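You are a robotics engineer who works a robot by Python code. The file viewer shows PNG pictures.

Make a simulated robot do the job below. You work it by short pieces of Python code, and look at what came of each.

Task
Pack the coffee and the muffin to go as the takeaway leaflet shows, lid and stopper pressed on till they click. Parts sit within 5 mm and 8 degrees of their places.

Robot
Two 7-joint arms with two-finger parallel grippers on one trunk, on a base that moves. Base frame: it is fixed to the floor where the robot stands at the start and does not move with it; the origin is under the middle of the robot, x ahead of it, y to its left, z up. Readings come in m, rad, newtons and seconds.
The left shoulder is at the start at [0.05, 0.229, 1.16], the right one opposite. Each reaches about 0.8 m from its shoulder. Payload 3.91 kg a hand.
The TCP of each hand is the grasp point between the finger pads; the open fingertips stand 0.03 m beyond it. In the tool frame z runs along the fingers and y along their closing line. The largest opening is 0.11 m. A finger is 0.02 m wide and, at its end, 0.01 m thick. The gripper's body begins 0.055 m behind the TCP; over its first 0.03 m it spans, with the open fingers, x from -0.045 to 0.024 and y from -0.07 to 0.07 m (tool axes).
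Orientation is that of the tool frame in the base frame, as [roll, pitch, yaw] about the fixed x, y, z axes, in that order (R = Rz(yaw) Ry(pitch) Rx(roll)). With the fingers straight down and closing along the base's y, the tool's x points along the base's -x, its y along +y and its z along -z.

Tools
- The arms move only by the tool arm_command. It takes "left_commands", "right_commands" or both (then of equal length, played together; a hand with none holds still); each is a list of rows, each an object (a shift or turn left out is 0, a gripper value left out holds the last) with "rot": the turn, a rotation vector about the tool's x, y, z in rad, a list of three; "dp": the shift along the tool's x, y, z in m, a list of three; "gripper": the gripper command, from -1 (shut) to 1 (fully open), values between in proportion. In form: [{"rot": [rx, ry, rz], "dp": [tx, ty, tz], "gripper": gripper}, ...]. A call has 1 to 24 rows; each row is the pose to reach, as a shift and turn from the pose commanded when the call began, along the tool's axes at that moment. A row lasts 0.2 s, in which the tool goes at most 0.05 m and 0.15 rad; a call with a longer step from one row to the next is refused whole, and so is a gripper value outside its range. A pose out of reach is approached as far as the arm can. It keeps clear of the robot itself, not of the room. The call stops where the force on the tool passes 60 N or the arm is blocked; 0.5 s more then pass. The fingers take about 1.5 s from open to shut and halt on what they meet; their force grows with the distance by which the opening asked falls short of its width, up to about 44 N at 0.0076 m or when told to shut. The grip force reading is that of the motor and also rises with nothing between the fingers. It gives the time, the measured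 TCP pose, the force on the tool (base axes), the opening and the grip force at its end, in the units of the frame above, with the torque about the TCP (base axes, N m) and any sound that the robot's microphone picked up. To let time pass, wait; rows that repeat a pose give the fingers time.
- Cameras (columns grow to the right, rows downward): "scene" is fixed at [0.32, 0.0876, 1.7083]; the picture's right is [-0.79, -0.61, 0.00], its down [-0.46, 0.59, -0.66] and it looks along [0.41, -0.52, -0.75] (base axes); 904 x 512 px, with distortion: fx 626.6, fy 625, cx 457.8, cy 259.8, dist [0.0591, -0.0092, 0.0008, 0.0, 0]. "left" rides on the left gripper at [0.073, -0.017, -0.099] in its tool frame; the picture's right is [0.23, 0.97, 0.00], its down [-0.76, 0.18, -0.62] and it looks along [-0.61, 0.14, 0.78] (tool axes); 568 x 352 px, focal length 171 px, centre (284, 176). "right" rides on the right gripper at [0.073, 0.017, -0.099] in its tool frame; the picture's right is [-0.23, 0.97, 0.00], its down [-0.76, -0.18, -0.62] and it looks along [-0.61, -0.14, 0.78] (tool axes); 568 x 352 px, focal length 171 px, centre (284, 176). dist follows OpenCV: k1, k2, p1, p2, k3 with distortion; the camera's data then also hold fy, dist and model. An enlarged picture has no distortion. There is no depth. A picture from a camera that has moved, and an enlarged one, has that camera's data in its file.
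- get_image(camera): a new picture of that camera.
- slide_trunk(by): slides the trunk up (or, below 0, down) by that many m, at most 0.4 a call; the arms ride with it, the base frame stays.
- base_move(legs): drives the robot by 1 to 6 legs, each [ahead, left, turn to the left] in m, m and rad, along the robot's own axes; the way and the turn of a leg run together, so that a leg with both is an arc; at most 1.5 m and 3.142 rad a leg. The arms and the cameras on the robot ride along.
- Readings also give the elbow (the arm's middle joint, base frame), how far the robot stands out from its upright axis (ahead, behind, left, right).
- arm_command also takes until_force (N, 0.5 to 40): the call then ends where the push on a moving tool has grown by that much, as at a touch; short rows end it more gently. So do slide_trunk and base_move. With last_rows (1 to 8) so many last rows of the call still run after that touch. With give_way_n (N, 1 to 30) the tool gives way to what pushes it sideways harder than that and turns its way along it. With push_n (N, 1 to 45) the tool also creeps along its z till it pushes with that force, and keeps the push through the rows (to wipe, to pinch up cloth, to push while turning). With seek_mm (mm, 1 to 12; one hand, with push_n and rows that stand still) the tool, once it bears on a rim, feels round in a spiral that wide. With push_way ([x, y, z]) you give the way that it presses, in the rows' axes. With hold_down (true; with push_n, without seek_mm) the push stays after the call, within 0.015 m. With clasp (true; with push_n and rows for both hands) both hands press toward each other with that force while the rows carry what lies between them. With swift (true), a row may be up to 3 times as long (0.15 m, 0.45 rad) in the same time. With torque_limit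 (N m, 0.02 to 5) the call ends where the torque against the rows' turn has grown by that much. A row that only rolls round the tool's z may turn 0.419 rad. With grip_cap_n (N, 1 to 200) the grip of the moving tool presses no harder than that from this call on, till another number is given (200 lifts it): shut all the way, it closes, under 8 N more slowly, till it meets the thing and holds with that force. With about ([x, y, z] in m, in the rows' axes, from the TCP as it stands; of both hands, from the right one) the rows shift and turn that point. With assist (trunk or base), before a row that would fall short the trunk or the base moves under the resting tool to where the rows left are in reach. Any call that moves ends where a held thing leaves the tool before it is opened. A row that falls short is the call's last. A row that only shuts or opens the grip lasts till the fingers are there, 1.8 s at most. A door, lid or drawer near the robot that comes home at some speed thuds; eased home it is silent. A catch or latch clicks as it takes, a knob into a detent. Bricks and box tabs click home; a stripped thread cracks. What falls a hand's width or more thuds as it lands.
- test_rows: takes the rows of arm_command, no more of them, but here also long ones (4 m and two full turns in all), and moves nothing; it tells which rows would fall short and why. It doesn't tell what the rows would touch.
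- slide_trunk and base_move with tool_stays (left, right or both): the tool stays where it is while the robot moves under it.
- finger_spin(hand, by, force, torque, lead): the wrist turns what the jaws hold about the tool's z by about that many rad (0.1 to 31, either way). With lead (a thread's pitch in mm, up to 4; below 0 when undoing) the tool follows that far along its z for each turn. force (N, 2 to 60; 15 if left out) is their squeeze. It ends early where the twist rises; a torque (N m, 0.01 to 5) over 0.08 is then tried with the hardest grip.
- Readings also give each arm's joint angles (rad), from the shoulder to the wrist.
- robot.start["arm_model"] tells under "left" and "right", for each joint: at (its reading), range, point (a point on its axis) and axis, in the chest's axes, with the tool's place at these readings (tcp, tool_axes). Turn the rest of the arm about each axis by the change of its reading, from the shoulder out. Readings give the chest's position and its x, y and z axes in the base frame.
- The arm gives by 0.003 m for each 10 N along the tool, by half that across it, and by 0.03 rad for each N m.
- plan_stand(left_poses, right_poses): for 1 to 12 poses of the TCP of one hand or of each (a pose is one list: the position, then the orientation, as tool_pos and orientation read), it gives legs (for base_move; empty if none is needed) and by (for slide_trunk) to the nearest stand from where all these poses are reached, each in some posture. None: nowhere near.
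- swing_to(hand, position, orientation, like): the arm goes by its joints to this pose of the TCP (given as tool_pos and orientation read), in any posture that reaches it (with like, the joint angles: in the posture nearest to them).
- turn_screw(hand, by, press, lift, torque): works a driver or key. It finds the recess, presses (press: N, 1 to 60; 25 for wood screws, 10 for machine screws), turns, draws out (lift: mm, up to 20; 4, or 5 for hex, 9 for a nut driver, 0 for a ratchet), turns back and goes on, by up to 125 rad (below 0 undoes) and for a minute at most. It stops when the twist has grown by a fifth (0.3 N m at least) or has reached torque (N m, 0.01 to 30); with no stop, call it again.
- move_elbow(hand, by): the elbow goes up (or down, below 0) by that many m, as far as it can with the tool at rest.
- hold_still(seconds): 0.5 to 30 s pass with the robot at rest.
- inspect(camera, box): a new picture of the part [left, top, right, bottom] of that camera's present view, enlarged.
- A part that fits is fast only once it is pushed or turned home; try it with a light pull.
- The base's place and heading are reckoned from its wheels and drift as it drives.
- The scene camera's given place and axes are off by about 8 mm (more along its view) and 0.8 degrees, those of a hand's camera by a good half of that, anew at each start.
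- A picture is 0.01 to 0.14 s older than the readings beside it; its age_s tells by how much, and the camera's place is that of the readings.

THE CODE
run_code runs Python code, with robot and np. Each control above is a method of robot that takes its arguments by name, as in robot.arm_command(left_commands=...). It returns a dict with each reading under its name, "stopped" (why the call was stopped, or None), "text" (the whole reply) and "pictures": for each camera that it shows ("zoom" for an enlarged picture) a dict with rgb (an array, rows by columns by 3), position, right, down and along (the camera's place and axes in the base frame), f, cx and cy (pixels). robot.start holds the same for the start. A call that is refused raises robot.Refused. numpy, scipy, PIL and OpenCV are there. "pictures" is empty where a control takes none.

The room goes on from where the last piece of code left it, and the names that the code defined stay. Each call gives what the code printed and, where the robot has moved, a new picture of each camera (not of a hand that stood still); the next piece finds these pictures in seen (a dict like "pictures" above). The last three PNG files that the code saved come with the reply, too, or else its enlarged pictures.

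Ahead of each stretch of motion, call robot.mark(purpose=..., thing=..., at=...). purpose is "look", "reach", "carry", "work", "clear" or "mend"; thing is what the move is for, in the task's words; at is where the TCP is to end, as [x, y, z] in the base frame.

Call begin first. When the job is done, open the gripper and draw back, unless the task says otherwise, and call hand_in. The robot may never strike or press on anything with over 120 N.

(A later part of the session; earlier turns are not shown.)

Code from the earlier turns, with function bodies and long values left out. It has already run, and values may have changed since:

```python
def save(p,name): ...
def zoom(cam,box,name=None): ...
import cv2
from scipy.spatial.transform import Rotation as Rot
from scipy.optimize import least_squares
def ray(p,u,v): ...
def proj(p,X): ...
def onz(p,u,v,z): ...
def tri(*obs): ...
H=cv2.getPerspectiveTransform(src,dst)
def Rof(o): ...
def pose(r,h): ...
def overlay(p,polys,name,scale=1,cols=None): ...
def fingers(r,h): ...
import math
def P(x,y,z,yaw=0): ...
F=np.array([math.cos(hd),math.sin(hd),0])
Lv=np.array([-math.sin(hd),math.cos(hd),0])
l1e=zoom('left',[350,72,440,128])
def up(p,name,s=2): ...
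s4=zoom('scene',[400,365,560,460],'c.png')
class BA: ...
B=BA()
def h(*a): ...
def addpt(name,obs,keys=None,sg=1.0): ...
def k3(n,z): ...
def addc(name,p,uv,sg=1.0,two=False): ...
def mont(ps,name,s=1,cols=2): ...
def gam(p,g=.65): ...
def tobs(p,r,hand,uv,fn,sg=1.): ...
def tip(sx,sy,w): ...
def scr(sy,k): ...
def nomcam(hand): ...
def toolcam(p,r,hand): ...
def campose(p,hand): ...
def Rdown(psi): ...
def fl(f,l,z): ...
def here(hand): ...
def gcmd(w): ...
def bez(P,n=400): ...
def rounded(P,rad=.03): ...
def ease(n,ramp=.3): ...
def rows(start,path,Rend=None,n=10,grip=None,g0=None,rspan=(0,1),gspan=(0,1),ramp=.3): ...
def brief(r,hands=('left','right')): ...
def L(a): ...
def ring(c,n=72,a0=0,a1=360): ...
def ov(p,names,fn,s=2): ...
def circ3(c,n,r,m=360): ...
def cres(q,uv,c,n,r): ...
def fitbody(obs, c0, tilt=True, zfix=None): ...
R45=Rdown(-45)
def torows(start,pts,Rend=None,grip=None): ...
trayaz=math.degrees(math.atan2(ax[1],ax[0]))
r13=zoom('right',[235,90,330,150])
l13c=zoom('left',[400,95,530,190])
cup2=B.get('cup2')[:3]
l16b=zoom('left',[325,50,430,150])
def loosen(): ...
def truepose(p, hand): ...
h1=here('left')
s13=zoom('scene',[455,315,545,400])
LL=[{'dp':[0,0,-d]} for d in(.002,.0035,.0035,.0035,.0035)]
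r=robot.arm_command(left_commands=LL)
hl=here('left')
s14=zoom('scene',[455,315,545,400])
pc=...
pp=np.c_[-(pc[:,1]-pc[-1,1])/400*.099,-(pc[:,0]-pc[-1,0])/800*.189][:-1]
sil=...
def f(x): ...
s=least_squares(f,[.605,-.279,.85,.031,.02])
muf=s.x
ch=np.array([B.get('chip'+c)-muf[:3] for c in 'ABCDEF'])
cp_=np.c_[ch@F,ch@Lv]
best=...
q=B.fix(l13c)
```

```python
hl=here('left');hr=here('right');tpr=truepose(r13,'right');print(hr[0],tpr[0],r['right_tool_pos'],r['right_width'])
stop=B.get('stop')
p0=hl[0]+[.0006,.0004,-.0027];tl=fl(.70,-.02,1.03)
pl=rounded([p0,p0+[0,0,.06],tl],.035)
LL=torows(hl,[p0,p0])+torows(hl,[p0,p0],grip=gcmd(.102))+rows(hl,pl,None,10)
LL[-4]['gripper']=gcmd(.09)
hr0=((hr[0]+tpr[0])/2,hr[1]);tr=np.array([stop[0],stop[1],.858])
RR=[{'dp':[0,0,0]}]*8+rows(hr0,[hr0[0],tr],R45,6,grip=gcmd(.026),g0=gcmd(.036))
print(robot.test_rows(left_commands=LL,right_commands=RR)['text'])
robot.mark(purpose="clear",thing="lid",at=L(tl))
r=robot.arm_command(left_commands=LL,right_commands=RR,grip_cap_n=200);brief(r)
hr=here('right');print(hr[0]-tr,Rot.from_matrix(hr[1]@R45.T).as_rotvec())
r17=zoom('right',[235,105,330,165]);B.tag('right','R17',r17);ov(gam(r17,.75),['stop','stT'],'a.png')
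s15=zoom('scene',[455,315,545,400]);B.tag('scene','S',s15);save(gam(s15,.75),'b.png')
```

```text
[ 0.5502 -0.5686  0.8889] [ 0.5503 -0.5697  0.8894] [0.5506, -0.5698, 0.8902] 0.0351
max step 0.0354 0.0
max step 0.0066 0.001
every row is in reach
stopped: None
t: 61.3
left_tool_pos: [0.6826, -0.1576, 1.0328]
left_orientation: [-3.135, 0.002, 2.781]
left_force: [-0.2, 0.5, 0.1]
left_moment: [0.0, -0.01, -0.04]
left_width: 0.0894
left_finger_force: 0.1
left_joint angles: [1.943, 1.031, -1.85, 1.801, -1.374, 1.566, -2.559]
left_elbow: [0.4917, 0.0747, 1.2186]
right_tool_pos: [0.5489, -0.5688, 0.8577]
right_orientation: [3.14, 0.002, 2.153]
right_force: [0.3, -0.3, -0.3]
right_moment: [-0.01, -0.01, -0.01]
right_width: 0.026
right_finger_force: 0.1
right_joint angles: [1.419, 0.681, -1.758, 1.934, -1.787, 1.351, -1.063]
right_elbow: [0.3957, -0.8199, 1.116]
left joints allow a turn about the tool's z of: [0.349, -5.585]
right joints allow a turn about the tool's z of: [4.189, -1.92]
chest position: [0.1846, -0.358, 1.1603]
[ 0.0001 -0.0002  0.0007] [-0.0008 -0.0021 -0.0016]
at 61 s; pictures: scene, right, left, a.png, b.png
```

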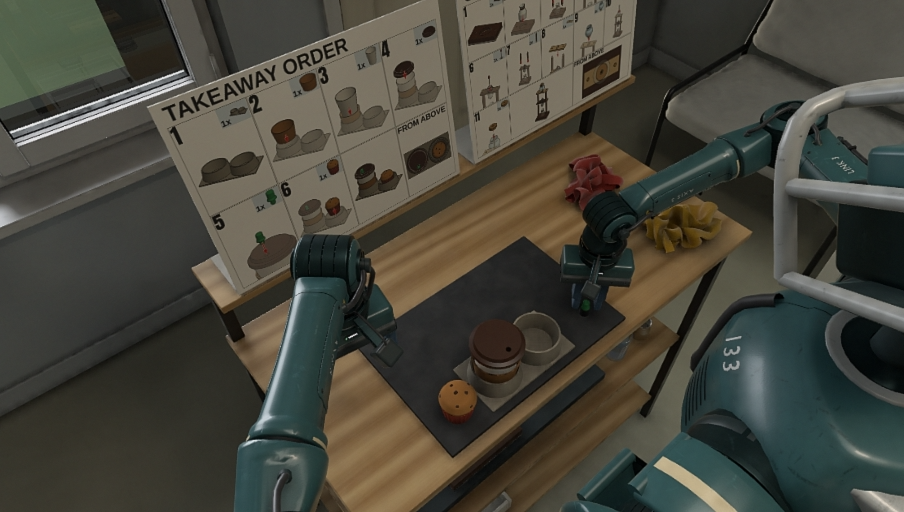

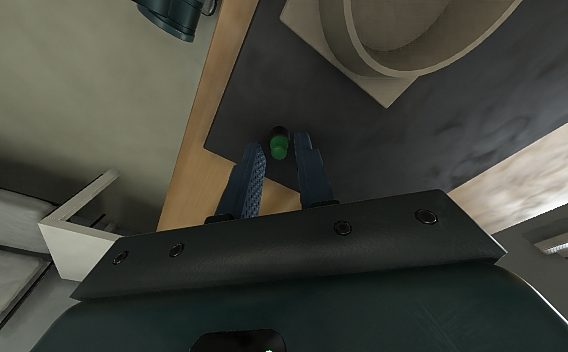

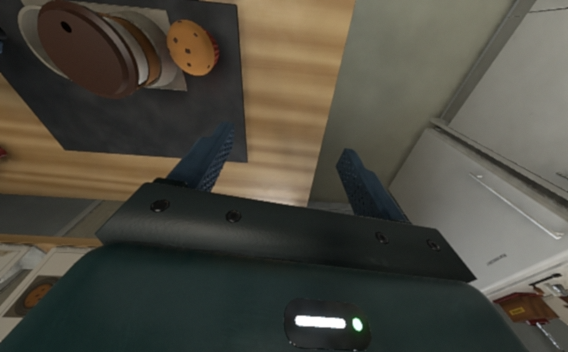

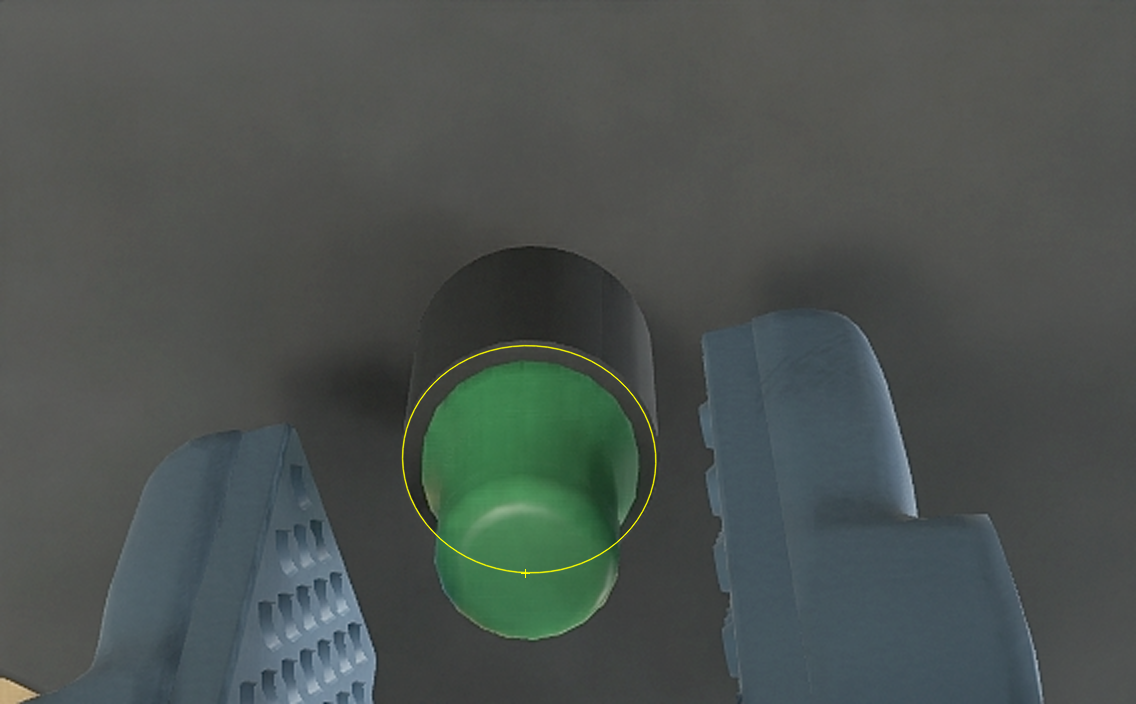

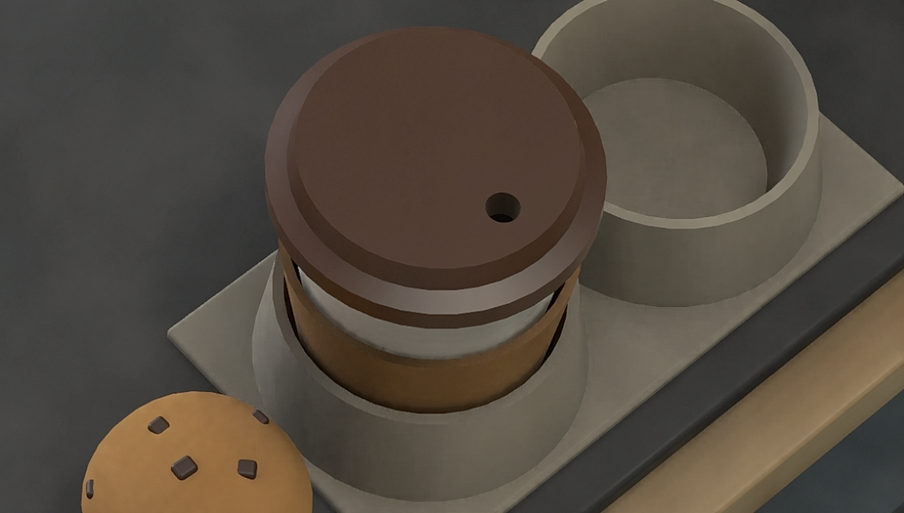

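```python
robot.mark(purpose="reach",thing="stopper",at=L(tr))
r=robot.arm_command(right_commands=[{'gripper':gcmd(.006)}]);brief(r,['right'])
r18=zoom('right',[235,105,330,165]);B.tag('right','R18',r18);ov(gam(r18,.75),['stop','stT'],'a.png')
l17=zoom('left',[20,0,170,105]);l17b=zoom('left',[150,5,260,100]);l17c=zoom('left',[40,125,260,175]);B.tag('left','L17',l17,l17b,l17c)
up(gam(l17,.75),'b.png');ov(l17b,['chip'+c for c in 'ABCDEF']+['uBL','mFL'],'c.png')
```

```text
stopped: None
t: 62.5
right_tool_pos: [0.5489, -0.5687, 0.8576]
right_orientation: [3.14, 0.002, 2.153]
right_force: [0.5, 0.1, 0.6]
right_mean force: [0.12, -0.19, 0.06]
right_moment: [0.01, -0.02, -0.01]
right_width: 0.0104
right_finger_force: 23.3
right_joint angles: [1.419, 0.681, -1.758, 1.934, -1.787, 1.351, -1.063]
right_elbow: [0.3957, -0.8154, 1.1206]
right joints allow a turn about the tool's z of: [4.189, -1.92]
chest position: [0.1845, -0.358, 1.1602]
at 63 s; pictures: scene, right, a.png, b.png, c.png
```

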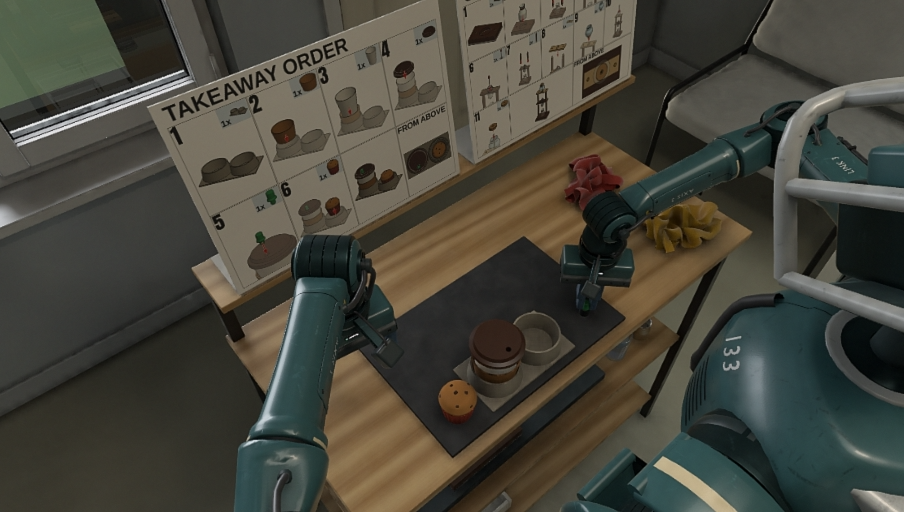

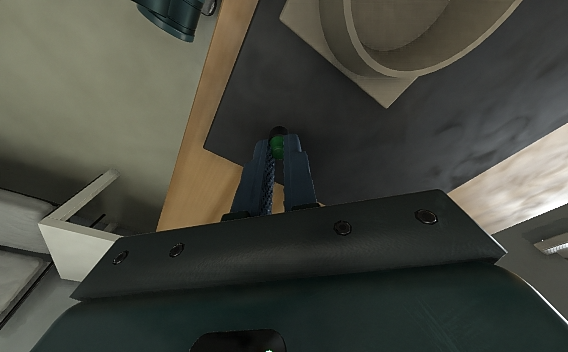

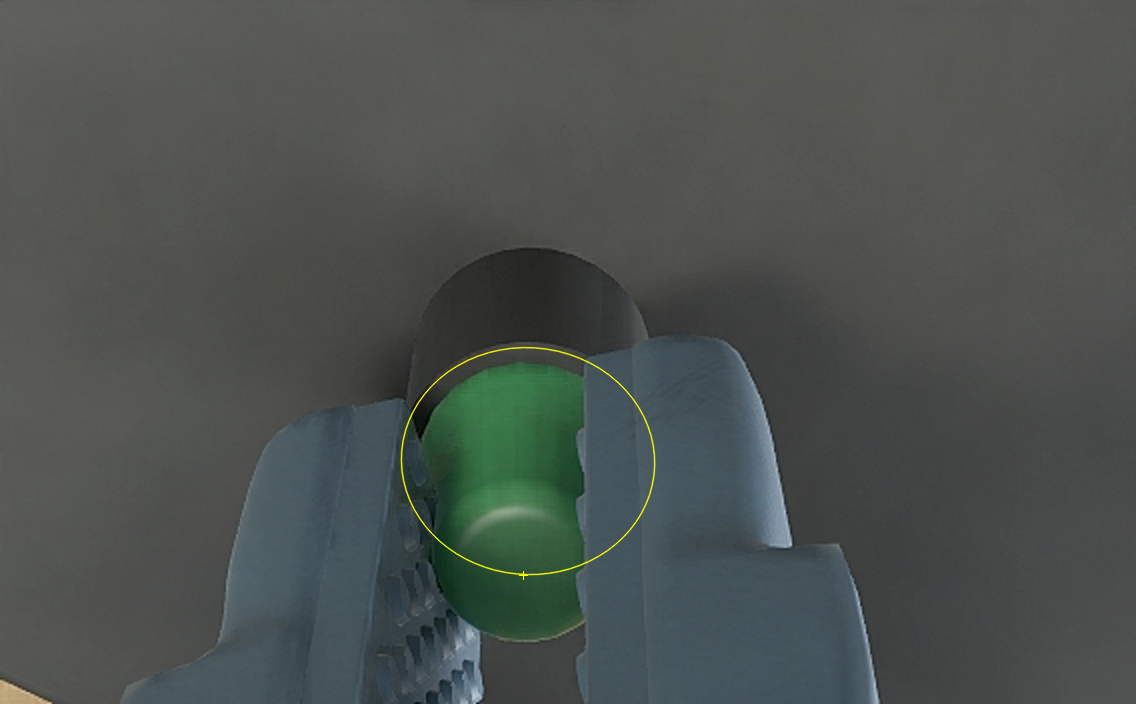

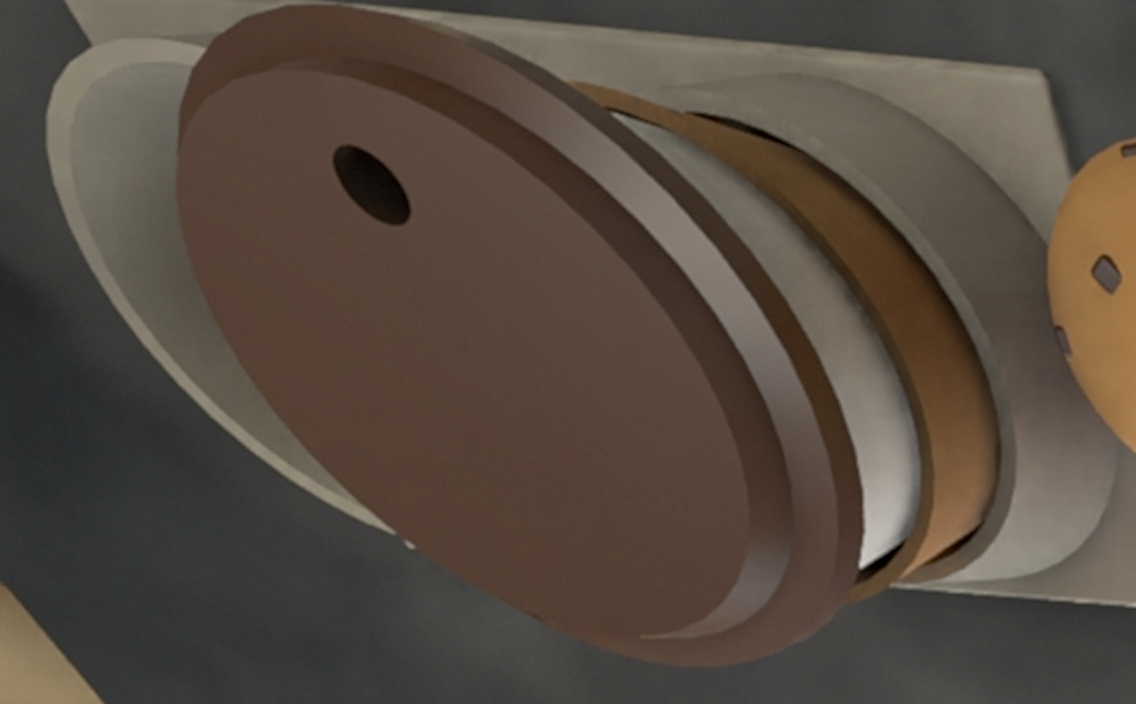

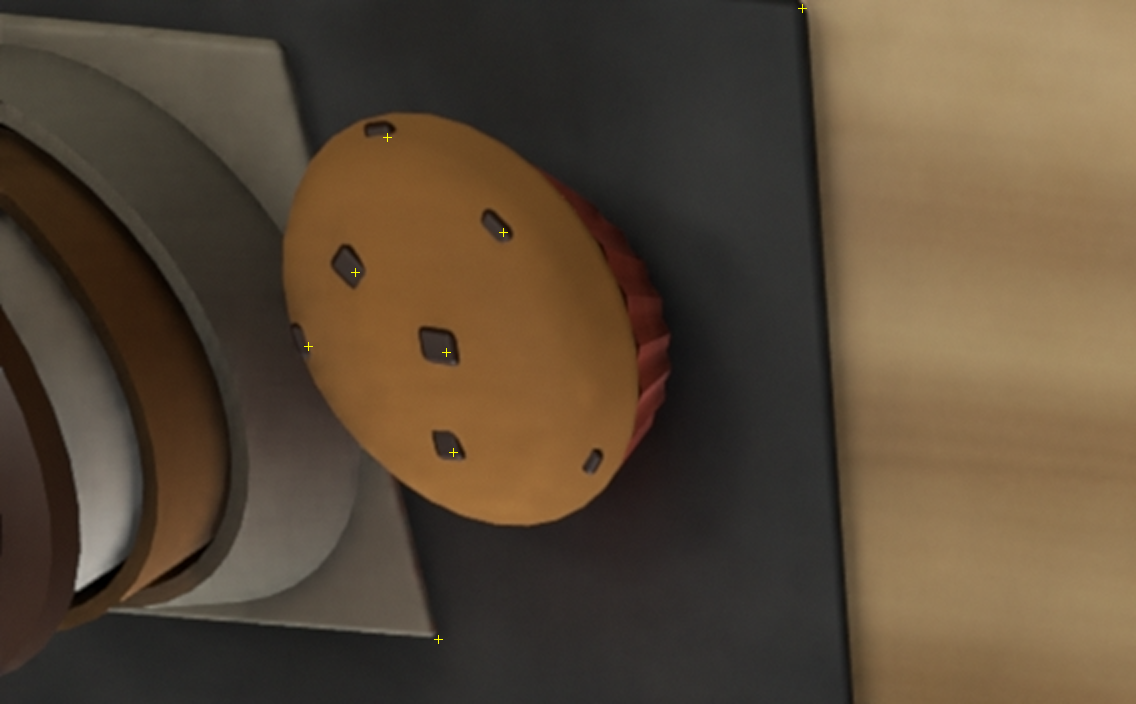

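```python
loosen()
for n,uv in dict(A=(348,266),B=(438,345),D=(448,445),E=(379,129),F=(496,225)).items(): addpt('chip'+n,[(l17b,h(*uv))],sg=1.5)
addpt('uBL',[(l17b,h(435,637))],sg=1.3);addpt('uFL',[(l17b,h(277,42))],sg=1.3)
addc('pR2',l17,[(47,130),(145,38),(200,402)],two=1)
B.circle('lid2',[*cup2[:2],.915,.036],['lid2.x','lid2.y','lid2.z','lidT.r'])
addc('lid2',l17,[(176,185),(750,520),(300,70),(635,638)],two=1);addc('lid2',s15,[(437,26),(298,143),(585,148),(444,268)])
addpt('hole2',[(l17,h(372,185)),(s15,(503,207))],k3('hole2','lid2.z'),.7)
addc('stT',r17,[(530,340)],1.5,two=1);addc('stB',r17,[(533,246)],1.5,two=1);addc('stC',r17,[(528,361),(422,460),(639,465)],1.5,two=1);addc('stH',r17,[(435,555),(620,558),(528,640)],1.5,two=1)
print(B.solve());B.show(['lid2','hole2','stop','stC','slv3','pR2'])
h2=B.get('hole2');l2=B.get('lid2');print('hole az',math.degrees(math.atan2(*(h2-l2[:3])[1::-1])),'wanted',trayaz+90)
tpr=truepose(r17,'right');col_t=tpr[1].T@(B.get('stT')[:3]-tpr[0]);print('collar in tool',col_t)
hr=here('right')
tg=h2+[0,0,.024]-R45@col_t
path=rounded([hr[0],hr[0]+[0,0,.04],[hr[0][0]+.008,hr[0][1]+.06,.982],[tg[0],tg[1],.982],tg],[.018,.05,.009])
RR=rows(hr,path,R45,14)
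print(robot.test_rows(right_commands=RR)['text'])
robot.mark(purpose="carry",thing="stopper",at=L(tg-[0,0,.024]))
r=robot.arm_command(right_commands=RR);brief(r,['right'])
hr=here('right');print(hr[0]-tg,Rot.from_matrix(hr[1]@R45.T).as_rotvec())
r19=zoom('right',[235,95,330,160]);B.tag('right','R19',r19);l19=zoom('left',[0,0,110,68]);B.tag('left','L19',l19);s16=zoom('scene',[470,315,550,370]);B.tag('scene','S',s16)
cs=hr[0]+hr[1]@col_t
rs=[ring([*cs,.0077]),h2[None]]
overlay(B.fix(gam(r19,.7)),rs,'a.png',2);overlay(B.fix(gam(l19,.7)),rs,'b.png',2);overlay(B.fix(gam(s16,.7)),rs,'c.png',1)
```

```text
79.42134085535079
lid2 [ 0.6    -0.3673  0.9127  0.0362] +- [0.0004 0.0005 0.0018 0.0001]
hole2 [ 0.5764 -0.3619  0.9127] +- [0.0004 0.0006 0.0018]
stop [ 0.5496 -0.5683  0.8384] +- [0.0004 0.0004 0.0018]
stC [ 0.5496 -0.5683  0.8239  0.0077] +- [0.0004 0.0004 0.0018 0.0001]
slv3 [ 0.6008 -0.3672  0.8694  0.0399] +- [0.0004 0.0004 0.0018 0.0001]
pR2 [ 0.5821 -0.4573  0.8436  0.0409] +- [0.0004 0.0004 0.0018 0.0001]
hole az 167.1720011005236 wanted 168.43496527212523
collar in tool [0.0005 0.0002 0.035 ]
max step 0.0264 0.0
every row is in reach
stopped: None
t: 65.7
right_tool_pos: [0.5766, -0.3622, 0.9728]
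right_orientation: [3.139, 0.0, 2.152]
right_force: [-0.2, 0.2, -0.1]
right_moment: [0.0, -0.02, -0.02]
right_width: 0.0104
right_finger_force: 23.6
right_joint angles: [1.607, 0.054, -1.6, 1.611, -1.538, 1.543, -0.796]
right_elbow: [0.4948, -0.6527, 1.1714]
right joints allow a turn about the tool's z of: [3.84, -2.094]
chest position: [0.1845, -0.3588, 1.1597]
[0.0004 0.0007 0.0018] [-0.0004 -0.0038 -0.0013]
at 66 s; pictures: scene, right, a.png, b.png, c.png
```

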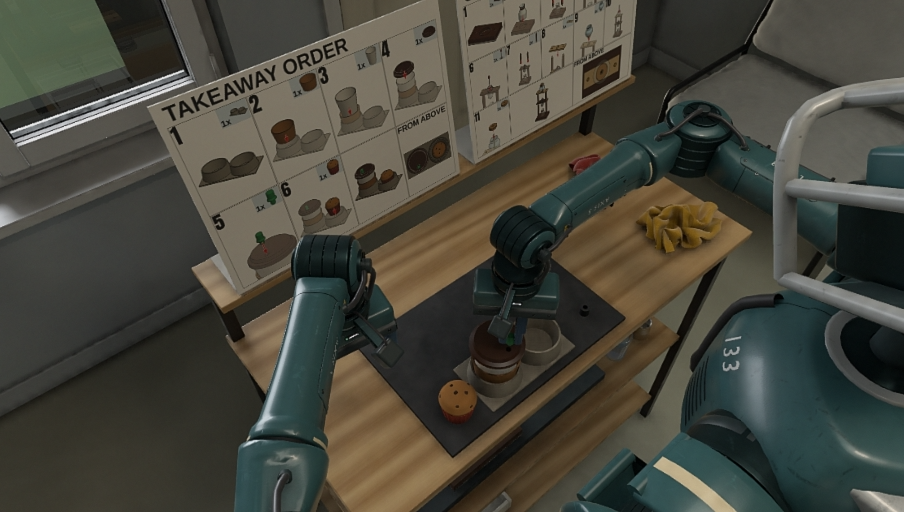

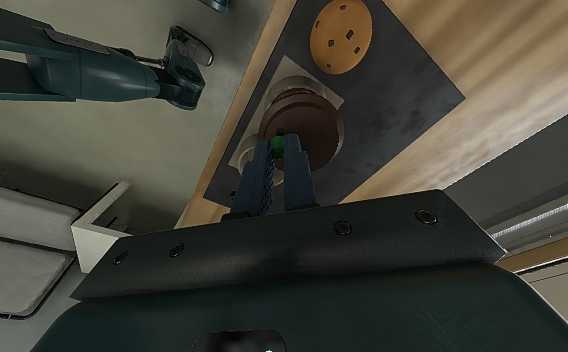

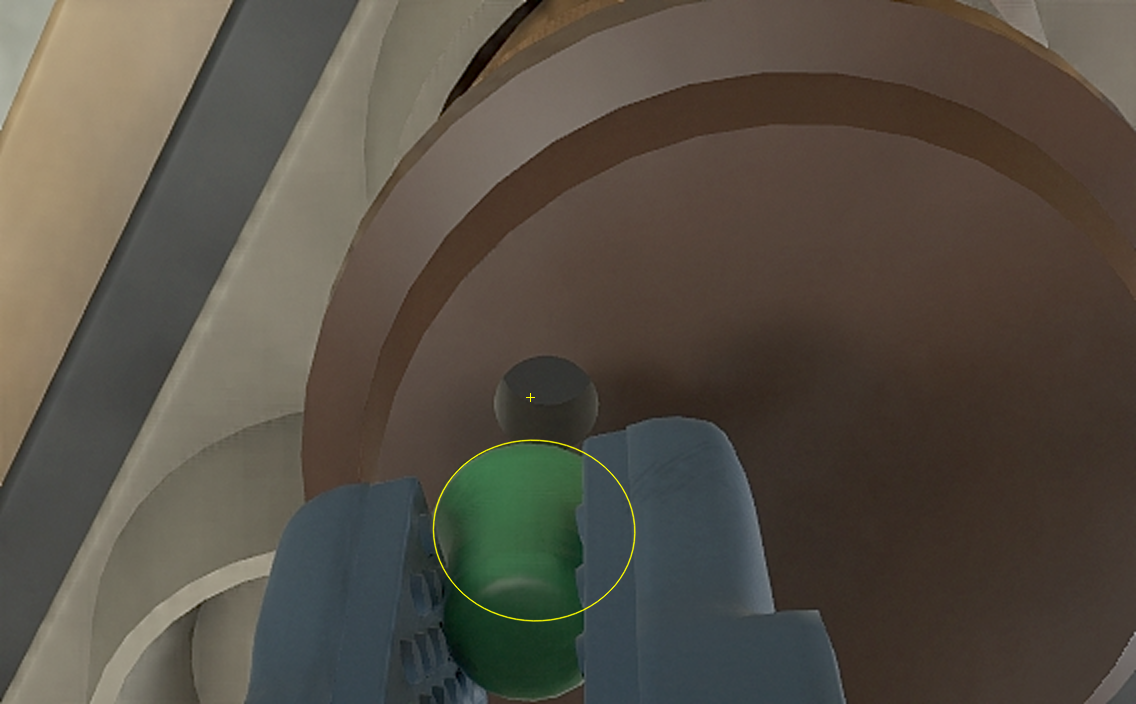

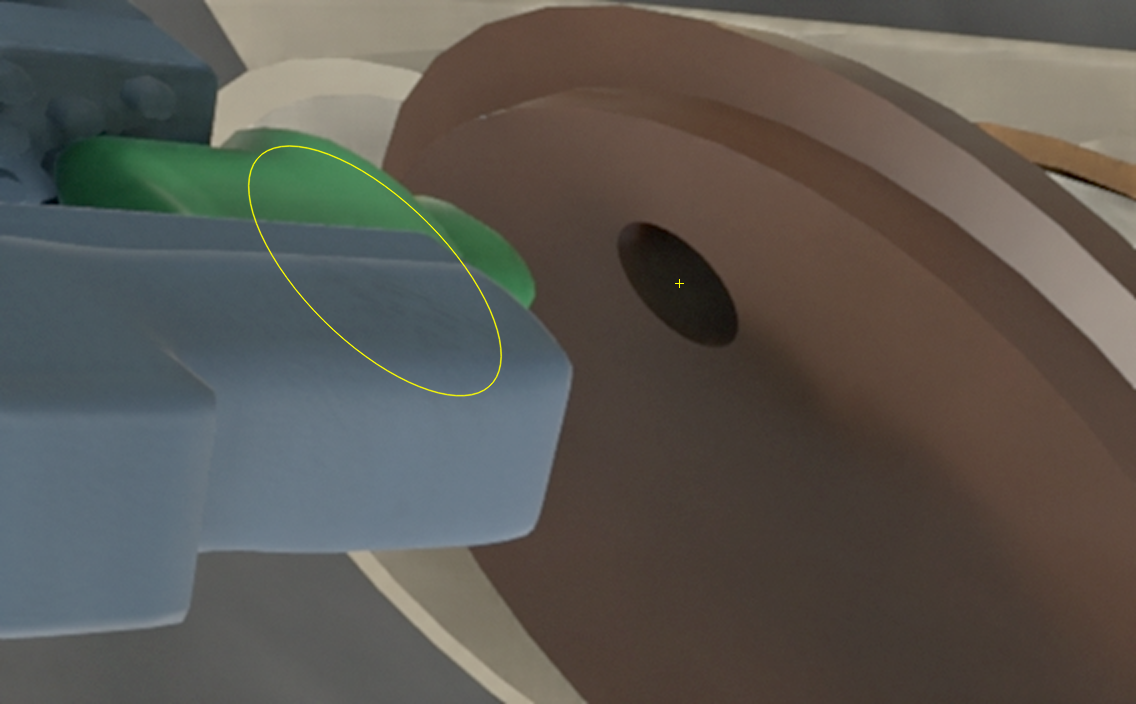

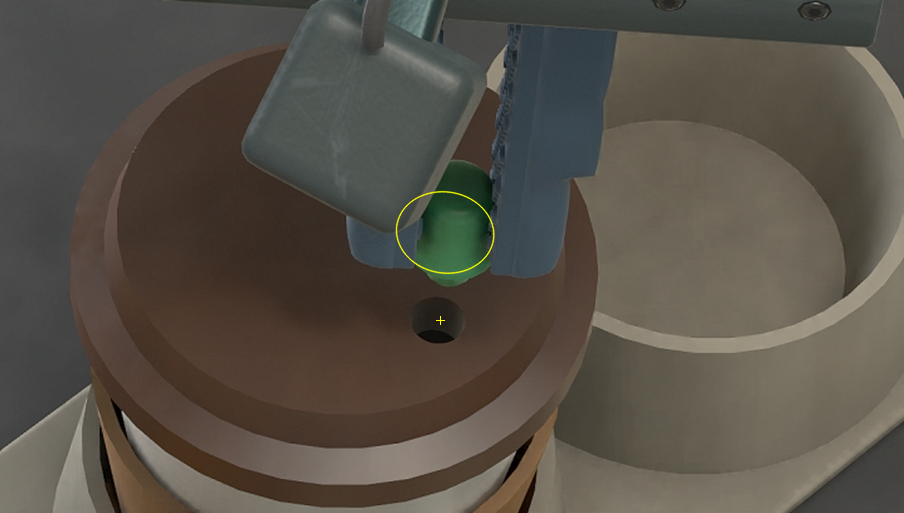

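```python
r19b=zoom('right',[290,0,410,85]);B.tag('right','R19',r19b)
# unknown: true shift of the right hand from its reading
l19f=dict(l19);l19f.update(view='L17',position=l17['position'],right=l17['right'],down=l17['down'],along=l17['along'])
ql=B.fix(l19f);qs=B.fix(s16);qr=B.fix(r19);n_=np.array([0,0,1.])
dl=proj(ql,h2)[0]-h(678,284);ds=proj(qs,h2)[0]-[438,320];print(dl,ds)
def f(d):
    q=dict(qr);q['position']=qr['position']+d
    return np.r_[(proj(q,h2)[0]-h(546.5,403))*2,cres(q,h((805,124),(378,470),(500,243),(1100,250)),l2[:3],n_,l2[3]),
      cres(ql,h((270,128),(370,162))+dl,cs+d+[0,0,.0004],n_,.0077)/2,cres(qs,np.array([[475,276],[425,268]])+ds,cs+d+[0,0,.0004],n_,.0077)/2]
s=least_squares(f,np.zeros(3),x_scale=.001);print(s.x,s.fun)
d=s.x;need=h2-(cs+d);print('collar to hole',need)
q=dict(qr);q['position']=qr['position']+d
print('hole dia',np.linalg.norm(onz(q,*h(494,402),h2[2])-onz(q,*h(599,404),h2[2])))
```

```text
[1.5912 0.9569] [ 1.9694 -0.4074]
[-0.0013 -0.0012 -0.0025] [ 1.6976 -1.5641  1.3328 -0.6977 -0.0343  1.5961  1.4921 -0.1817 -0.0327
 -1.1489]
collar to hole [ 0.0008  0.0005 -0.0233]
hole dia 0.009061903141761477
at 66 s; pictures: 194_zoom.png
```

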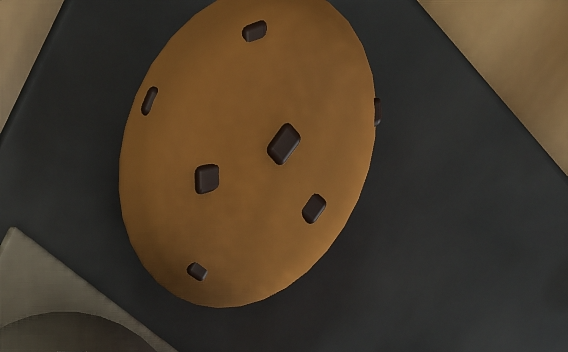

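```python
hr=here('right');h0=hr
pts=[hr[0]+[need[0]+.0001,need[1]+.0001,-z] for z in(.004,.008,.0105,.012,.0135,.015,.0165,.018,.0195,.021,.0225,.024,.025)]
r=robot.arm_command(right_commands=torows(hr,pts),until_force=3.5);brief(r,['right'])
hr=here('right');print(hr[0]-h0[0])
l20=zoom('left',[0,0,110,68]);s17=zoom('scene',[470,315,550,370]);r20=zoom('right',[235,95,330,160]);B.tag('scene','S',s17)
up(gam(l20,.7),'a.png');overlay(B.fix(gam(s17,.7)),[ring([*h2,.0077])],'b.png',1);up(gam(r20,.7),'c.png')
```

```text
stopped: stopped in row 13 (right hand): the force on the tool changed by as much as was asked; the commanded pose now lies on the row's line, as far along as the tool got
t: 69.0
right_tool_pos: [0.5767, -0.3615, 0.9479]
right_orientation: [3.14, 0.002, 2.154]
right_force: [0.5, -1.1, 0.6]
right_moment: [0.01, -0.01, 0.0]
right_width: 0.0104
right_finger_force: 23.3
right_joint angles: [1.571, 0.051, -1.634, 1.604, -1.576, 1.508, -0.798]
right_elbow: [0.4949, -0.6503, 1.1556]
right joints allow a turn about the tool's z of: [3.84, -2.094]
chest position: [0.1845, -0.3588, 1.1597]
heard: snap
stopped in row 13 (right hand): the force on the tool changed by as much as was asked; the commanded pose now lies on the row's line, as far along as the tool got
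[ 0.0002 -0.0009 -0.0264]
at 69 s; pictures: scene, right, a.png, b.png, c.png
```

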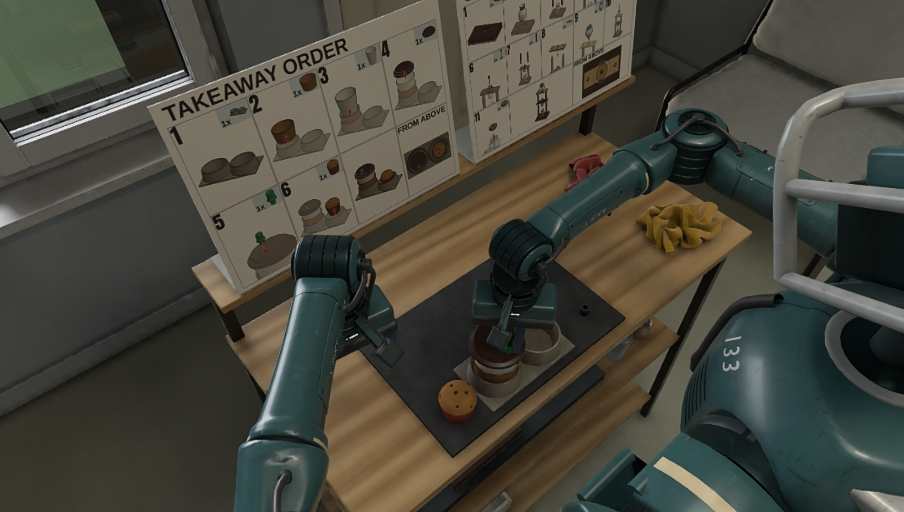

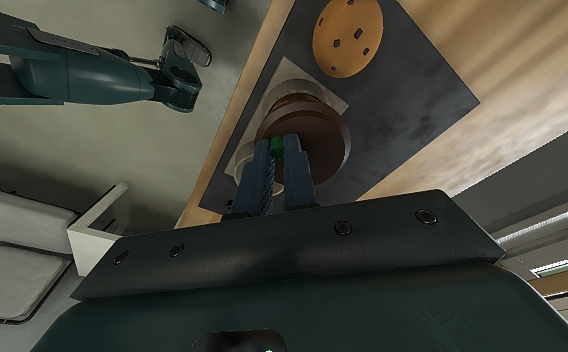

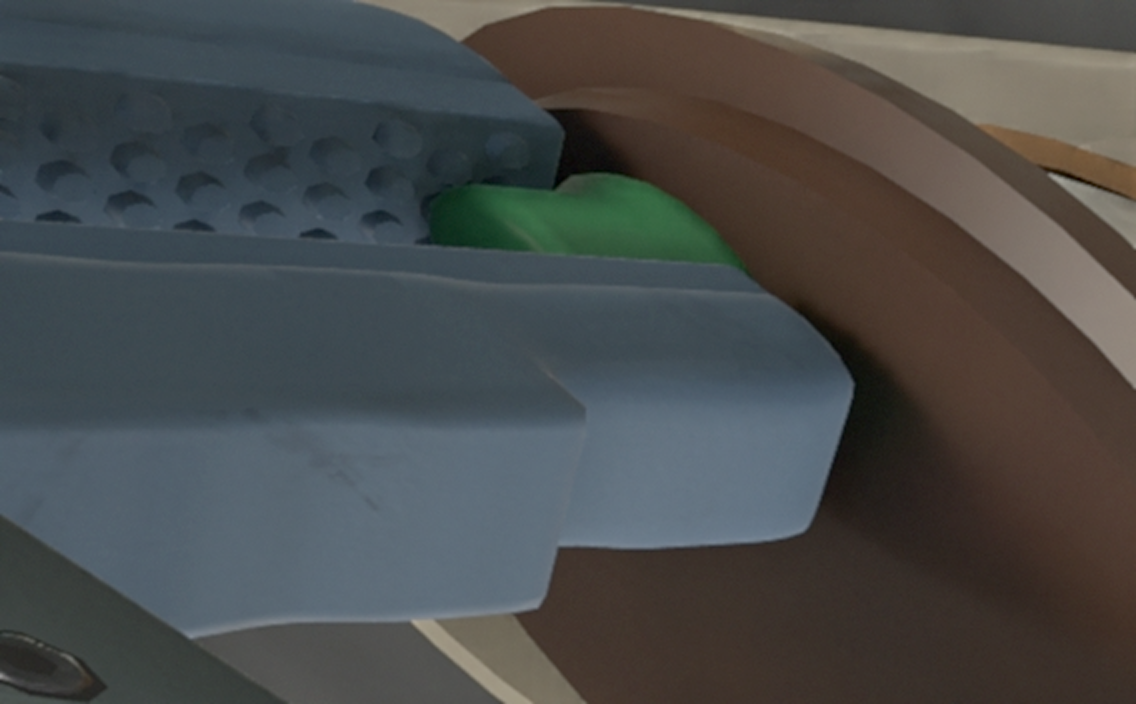

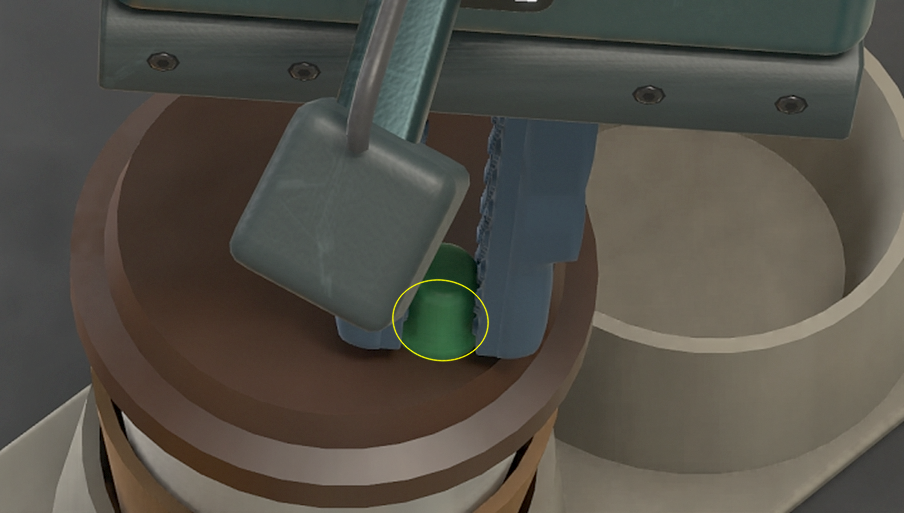

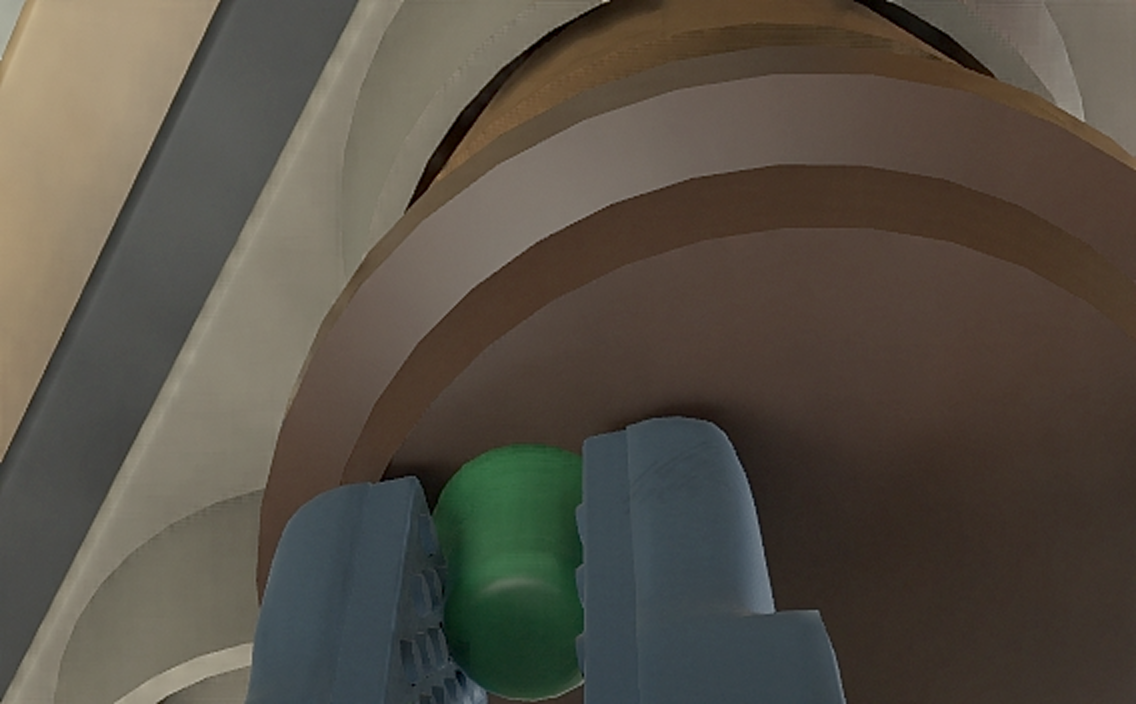

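```python
robot.mark(purpose="work",thing="stopper",at=L(hr[0]+[0,0,.0012]))
r=robot.arm_command(right_commands=[{'dp':[0,0,-.0013]}]*5);brief(r,['right'])
l21=zoom('left',[0,0,110,68]);s18=zoom('scene',[470,315,550,370])
up(gam(l21,.7),'a.png');save(gam(s18,.7),'b.png')
```

```text
stopped: None
t: 70.1
right_tool_pos: [0.5776, -0.3623, 0.949]
right_orientation: [-3.142, 0.0, 2.154]
right_force: [0.3, 0.1, -2.1]
right_mean force: [-0.15, -0.11, -1.74]
right_moment: [0.02, 0.03, 0.01]
right_width: 0.0104
right_finger_force: 23.1
right_joint angles: [1.571, 0.051, -1.634, 1.604, -1.574, 1.508, -0.799]
right_elbow: [0.4929, -0.6505, 1.1591]
right joints allow a turn about the tool's z of: [3.84, -2.094]
chest position: [0.1846, -0.3588, 1.1597]
at 70 s; pictures: scene, a.png, b.png
```

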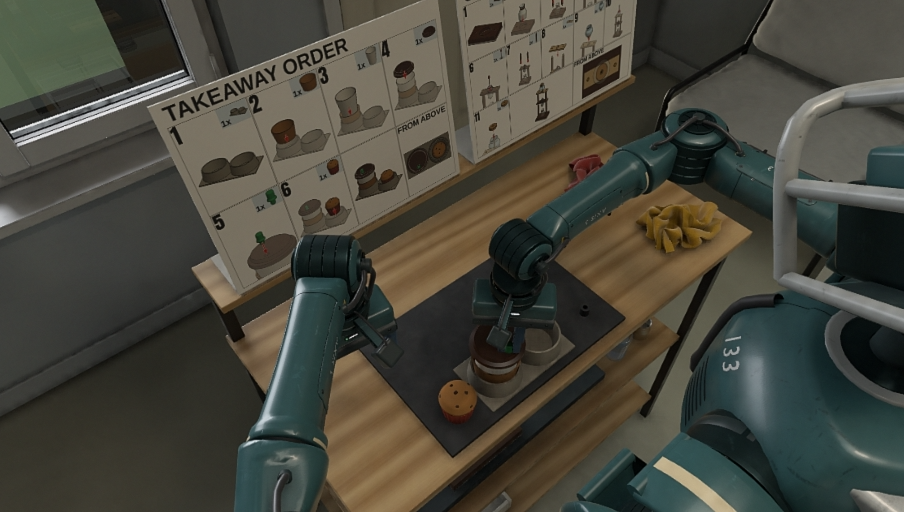

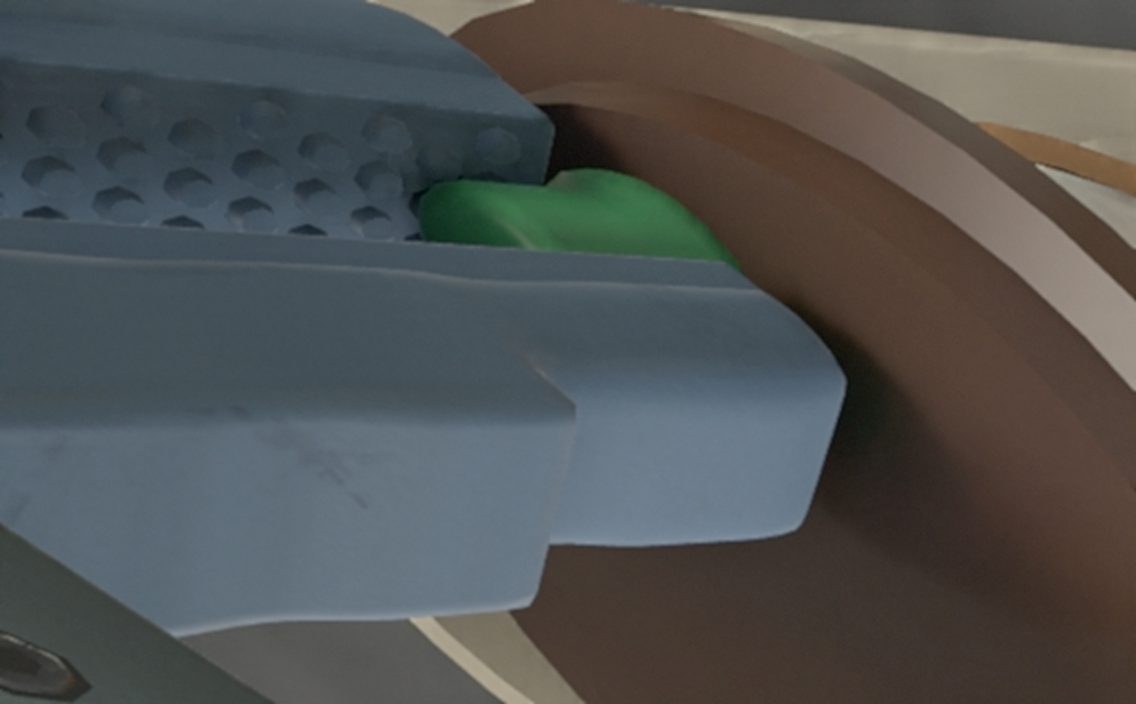

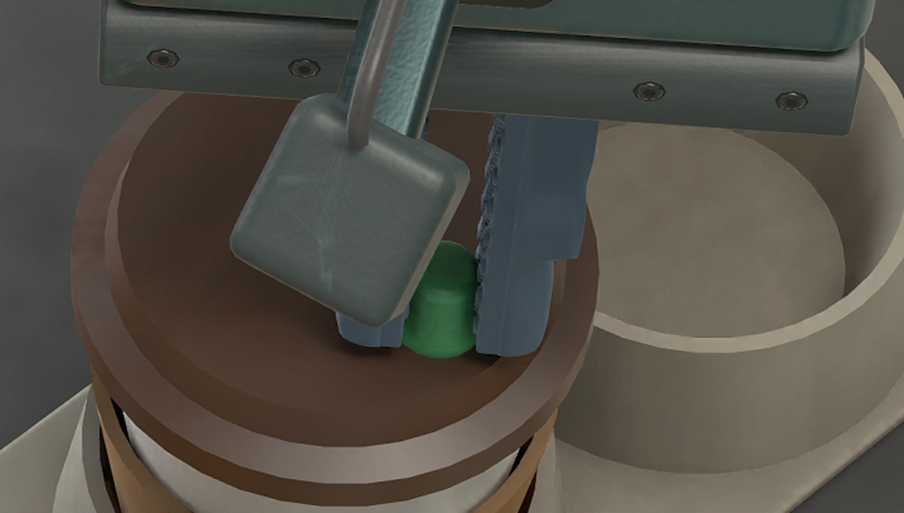

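```python
sil.append((l17b,h((282,262),(639,385),(405,112),(525,526))))
def f(x):
    out=[]
    for p,uv in sil:
        q=B.fix(p)
        for u,v in uv:
            o,d=ray(q,u,v);S=np.array([1,1,x[3]/x[4]]);o=(o-x[:3])*S;d=d*S;d/=np.linalg.norm(d);out.append(np.linalg.norm(np.cross(o,d))-x[3])
    return np.array(out)
s=least_squares(f,muf);muf=s.x;print(muf,s.fun.std())
hr=here('right');hl=here('left')
p0=hr[0]-[0,0,.0011];tr=fl(.58,-.60,1.05)
RR=torows(hr,[p0])+torows(hr,[p0,p0],grip=gcmd(.03))+rows(hr,rounded([p0,p0+[0,0,.05],tr],.03),Rdown(-10),12,grip=1,g0=gcmd(.03),rspan=(.12,1),gspan=(.05,.8))
tl=np.array([muf[0],muf[1],.925]);R65=Rdown(65)
LL=[{'dp':[0,0,0]}]*5+rows(hl,bez([hl[0],[tl[0],tl[1]+.015,1.02],tl]),R65,10,grip=gcmd(.08),ramp=.12)
print(robot.test_rows(left_commands=LL,right_commands=RR)['text'])
P_l=np.array([hl[0]+hl[1]@a['dp'] for a in LL]);P_r=np.array([hr[0]+hr[1]@a['dp'] for a in RR]);print(np.linalg.norm((P_l-P_r)[:,:2],axis=1))
```

```text
[ 0.6079 -0.2777  0.8507  0.0291  0.0191] 0.0002641254617459195
max step 0.0436 0.074
max step 0.0211 0.142
every row is in reach
[0.2293 0.2293 0.2293 0.2293 0.232  0.2508 0.273  0.2959 0.3195 0.3444
 0.3712 0.4004 0.4282 0.4477 0.4547]
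at 70 s; pictures: scene
```

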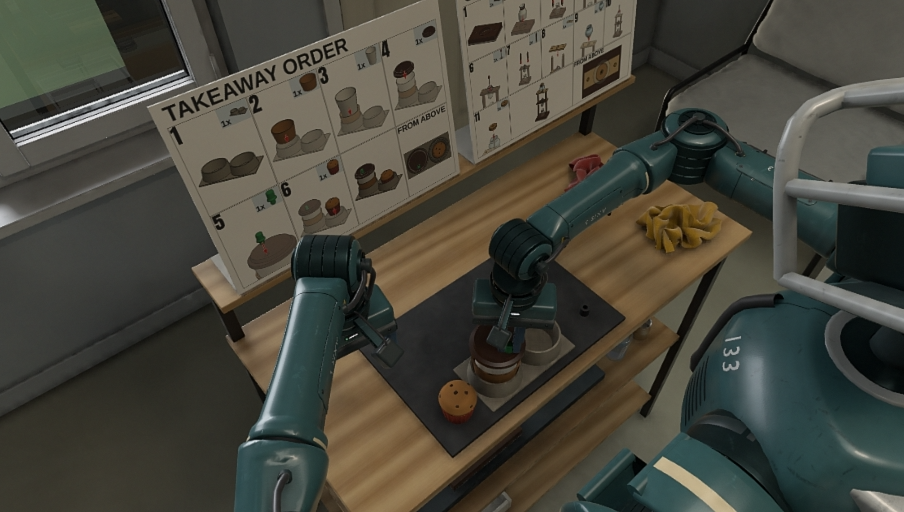

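```python
RR=torows(hr,[p0])+torows(hr,[p0],grip=gcmd(.03))+rows(hr,rounded([p0,p0+[0,0,.05],tr],.03),None,13,grip=1,g0=gcmd(.03),gspan=(.05,.8))
robot.mark(purpose="reach",thing="muffin",at=L([muf[0],muf[1],.872]))
r=robot.arm_command(left_commands=LL,right_commands=RR);brief(r)
hl=here('left');print(hl[0]-tl,Rot.from_matrix(hl[1]@R65.T).as_rotvec())
l22=zoom('left',[220,75,360,165]);B.tag('left','L22',l22);ov(l22,['chip'+c for c in 'ABCDEF'],'a.png')
```

```text
max step 0.0403 0.0
stopped: None
t: 74.2
left_tool_pos: [0.6074, -0.2758, 0.926]
left_orientation: [-3.141, 0.001, -2.207]
left_force: [-0.8, -0.1, 0.4]
left_moment: [0.02, 0.0, -0.02]
left_width: 0.0795
left_finger_force: 0.1
left_joint angles: [1.782, 0.754, -1.967, 2.025, -1.543, 1.279, -0.775]
left_elbow: [0.5498, 0.0048, 1.2004]
right_tool_pos: [0.4508, -0.7025, 1.0511]
right_orientation: [-3.139, -0.005, 2.154]
right_force: [0.4, 0.8, 0.4]
right_moment: [0.0, 0.02, -0.03]
right_width: 0.1101
right_finger_force: 0.1
right_joint angles: [1.693, 1.285, -1.396, 2.255, -1.351, 1.775, -1.358]
right_elbow: [0.2333, -0.8968, 1.1793]
left joints allow a turn about the tool's z of: [2.094, -3.84]
right joints allow a turn about the tool's z of: [4.363, -1.571]
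chest position: [0.1831, -0.358, 1.16]
[-0.001  -0.      0.0009] [ 0.0015 -0.0029 -0.002 ]
at 74 s; pictures: scene, right, left, a.png
```

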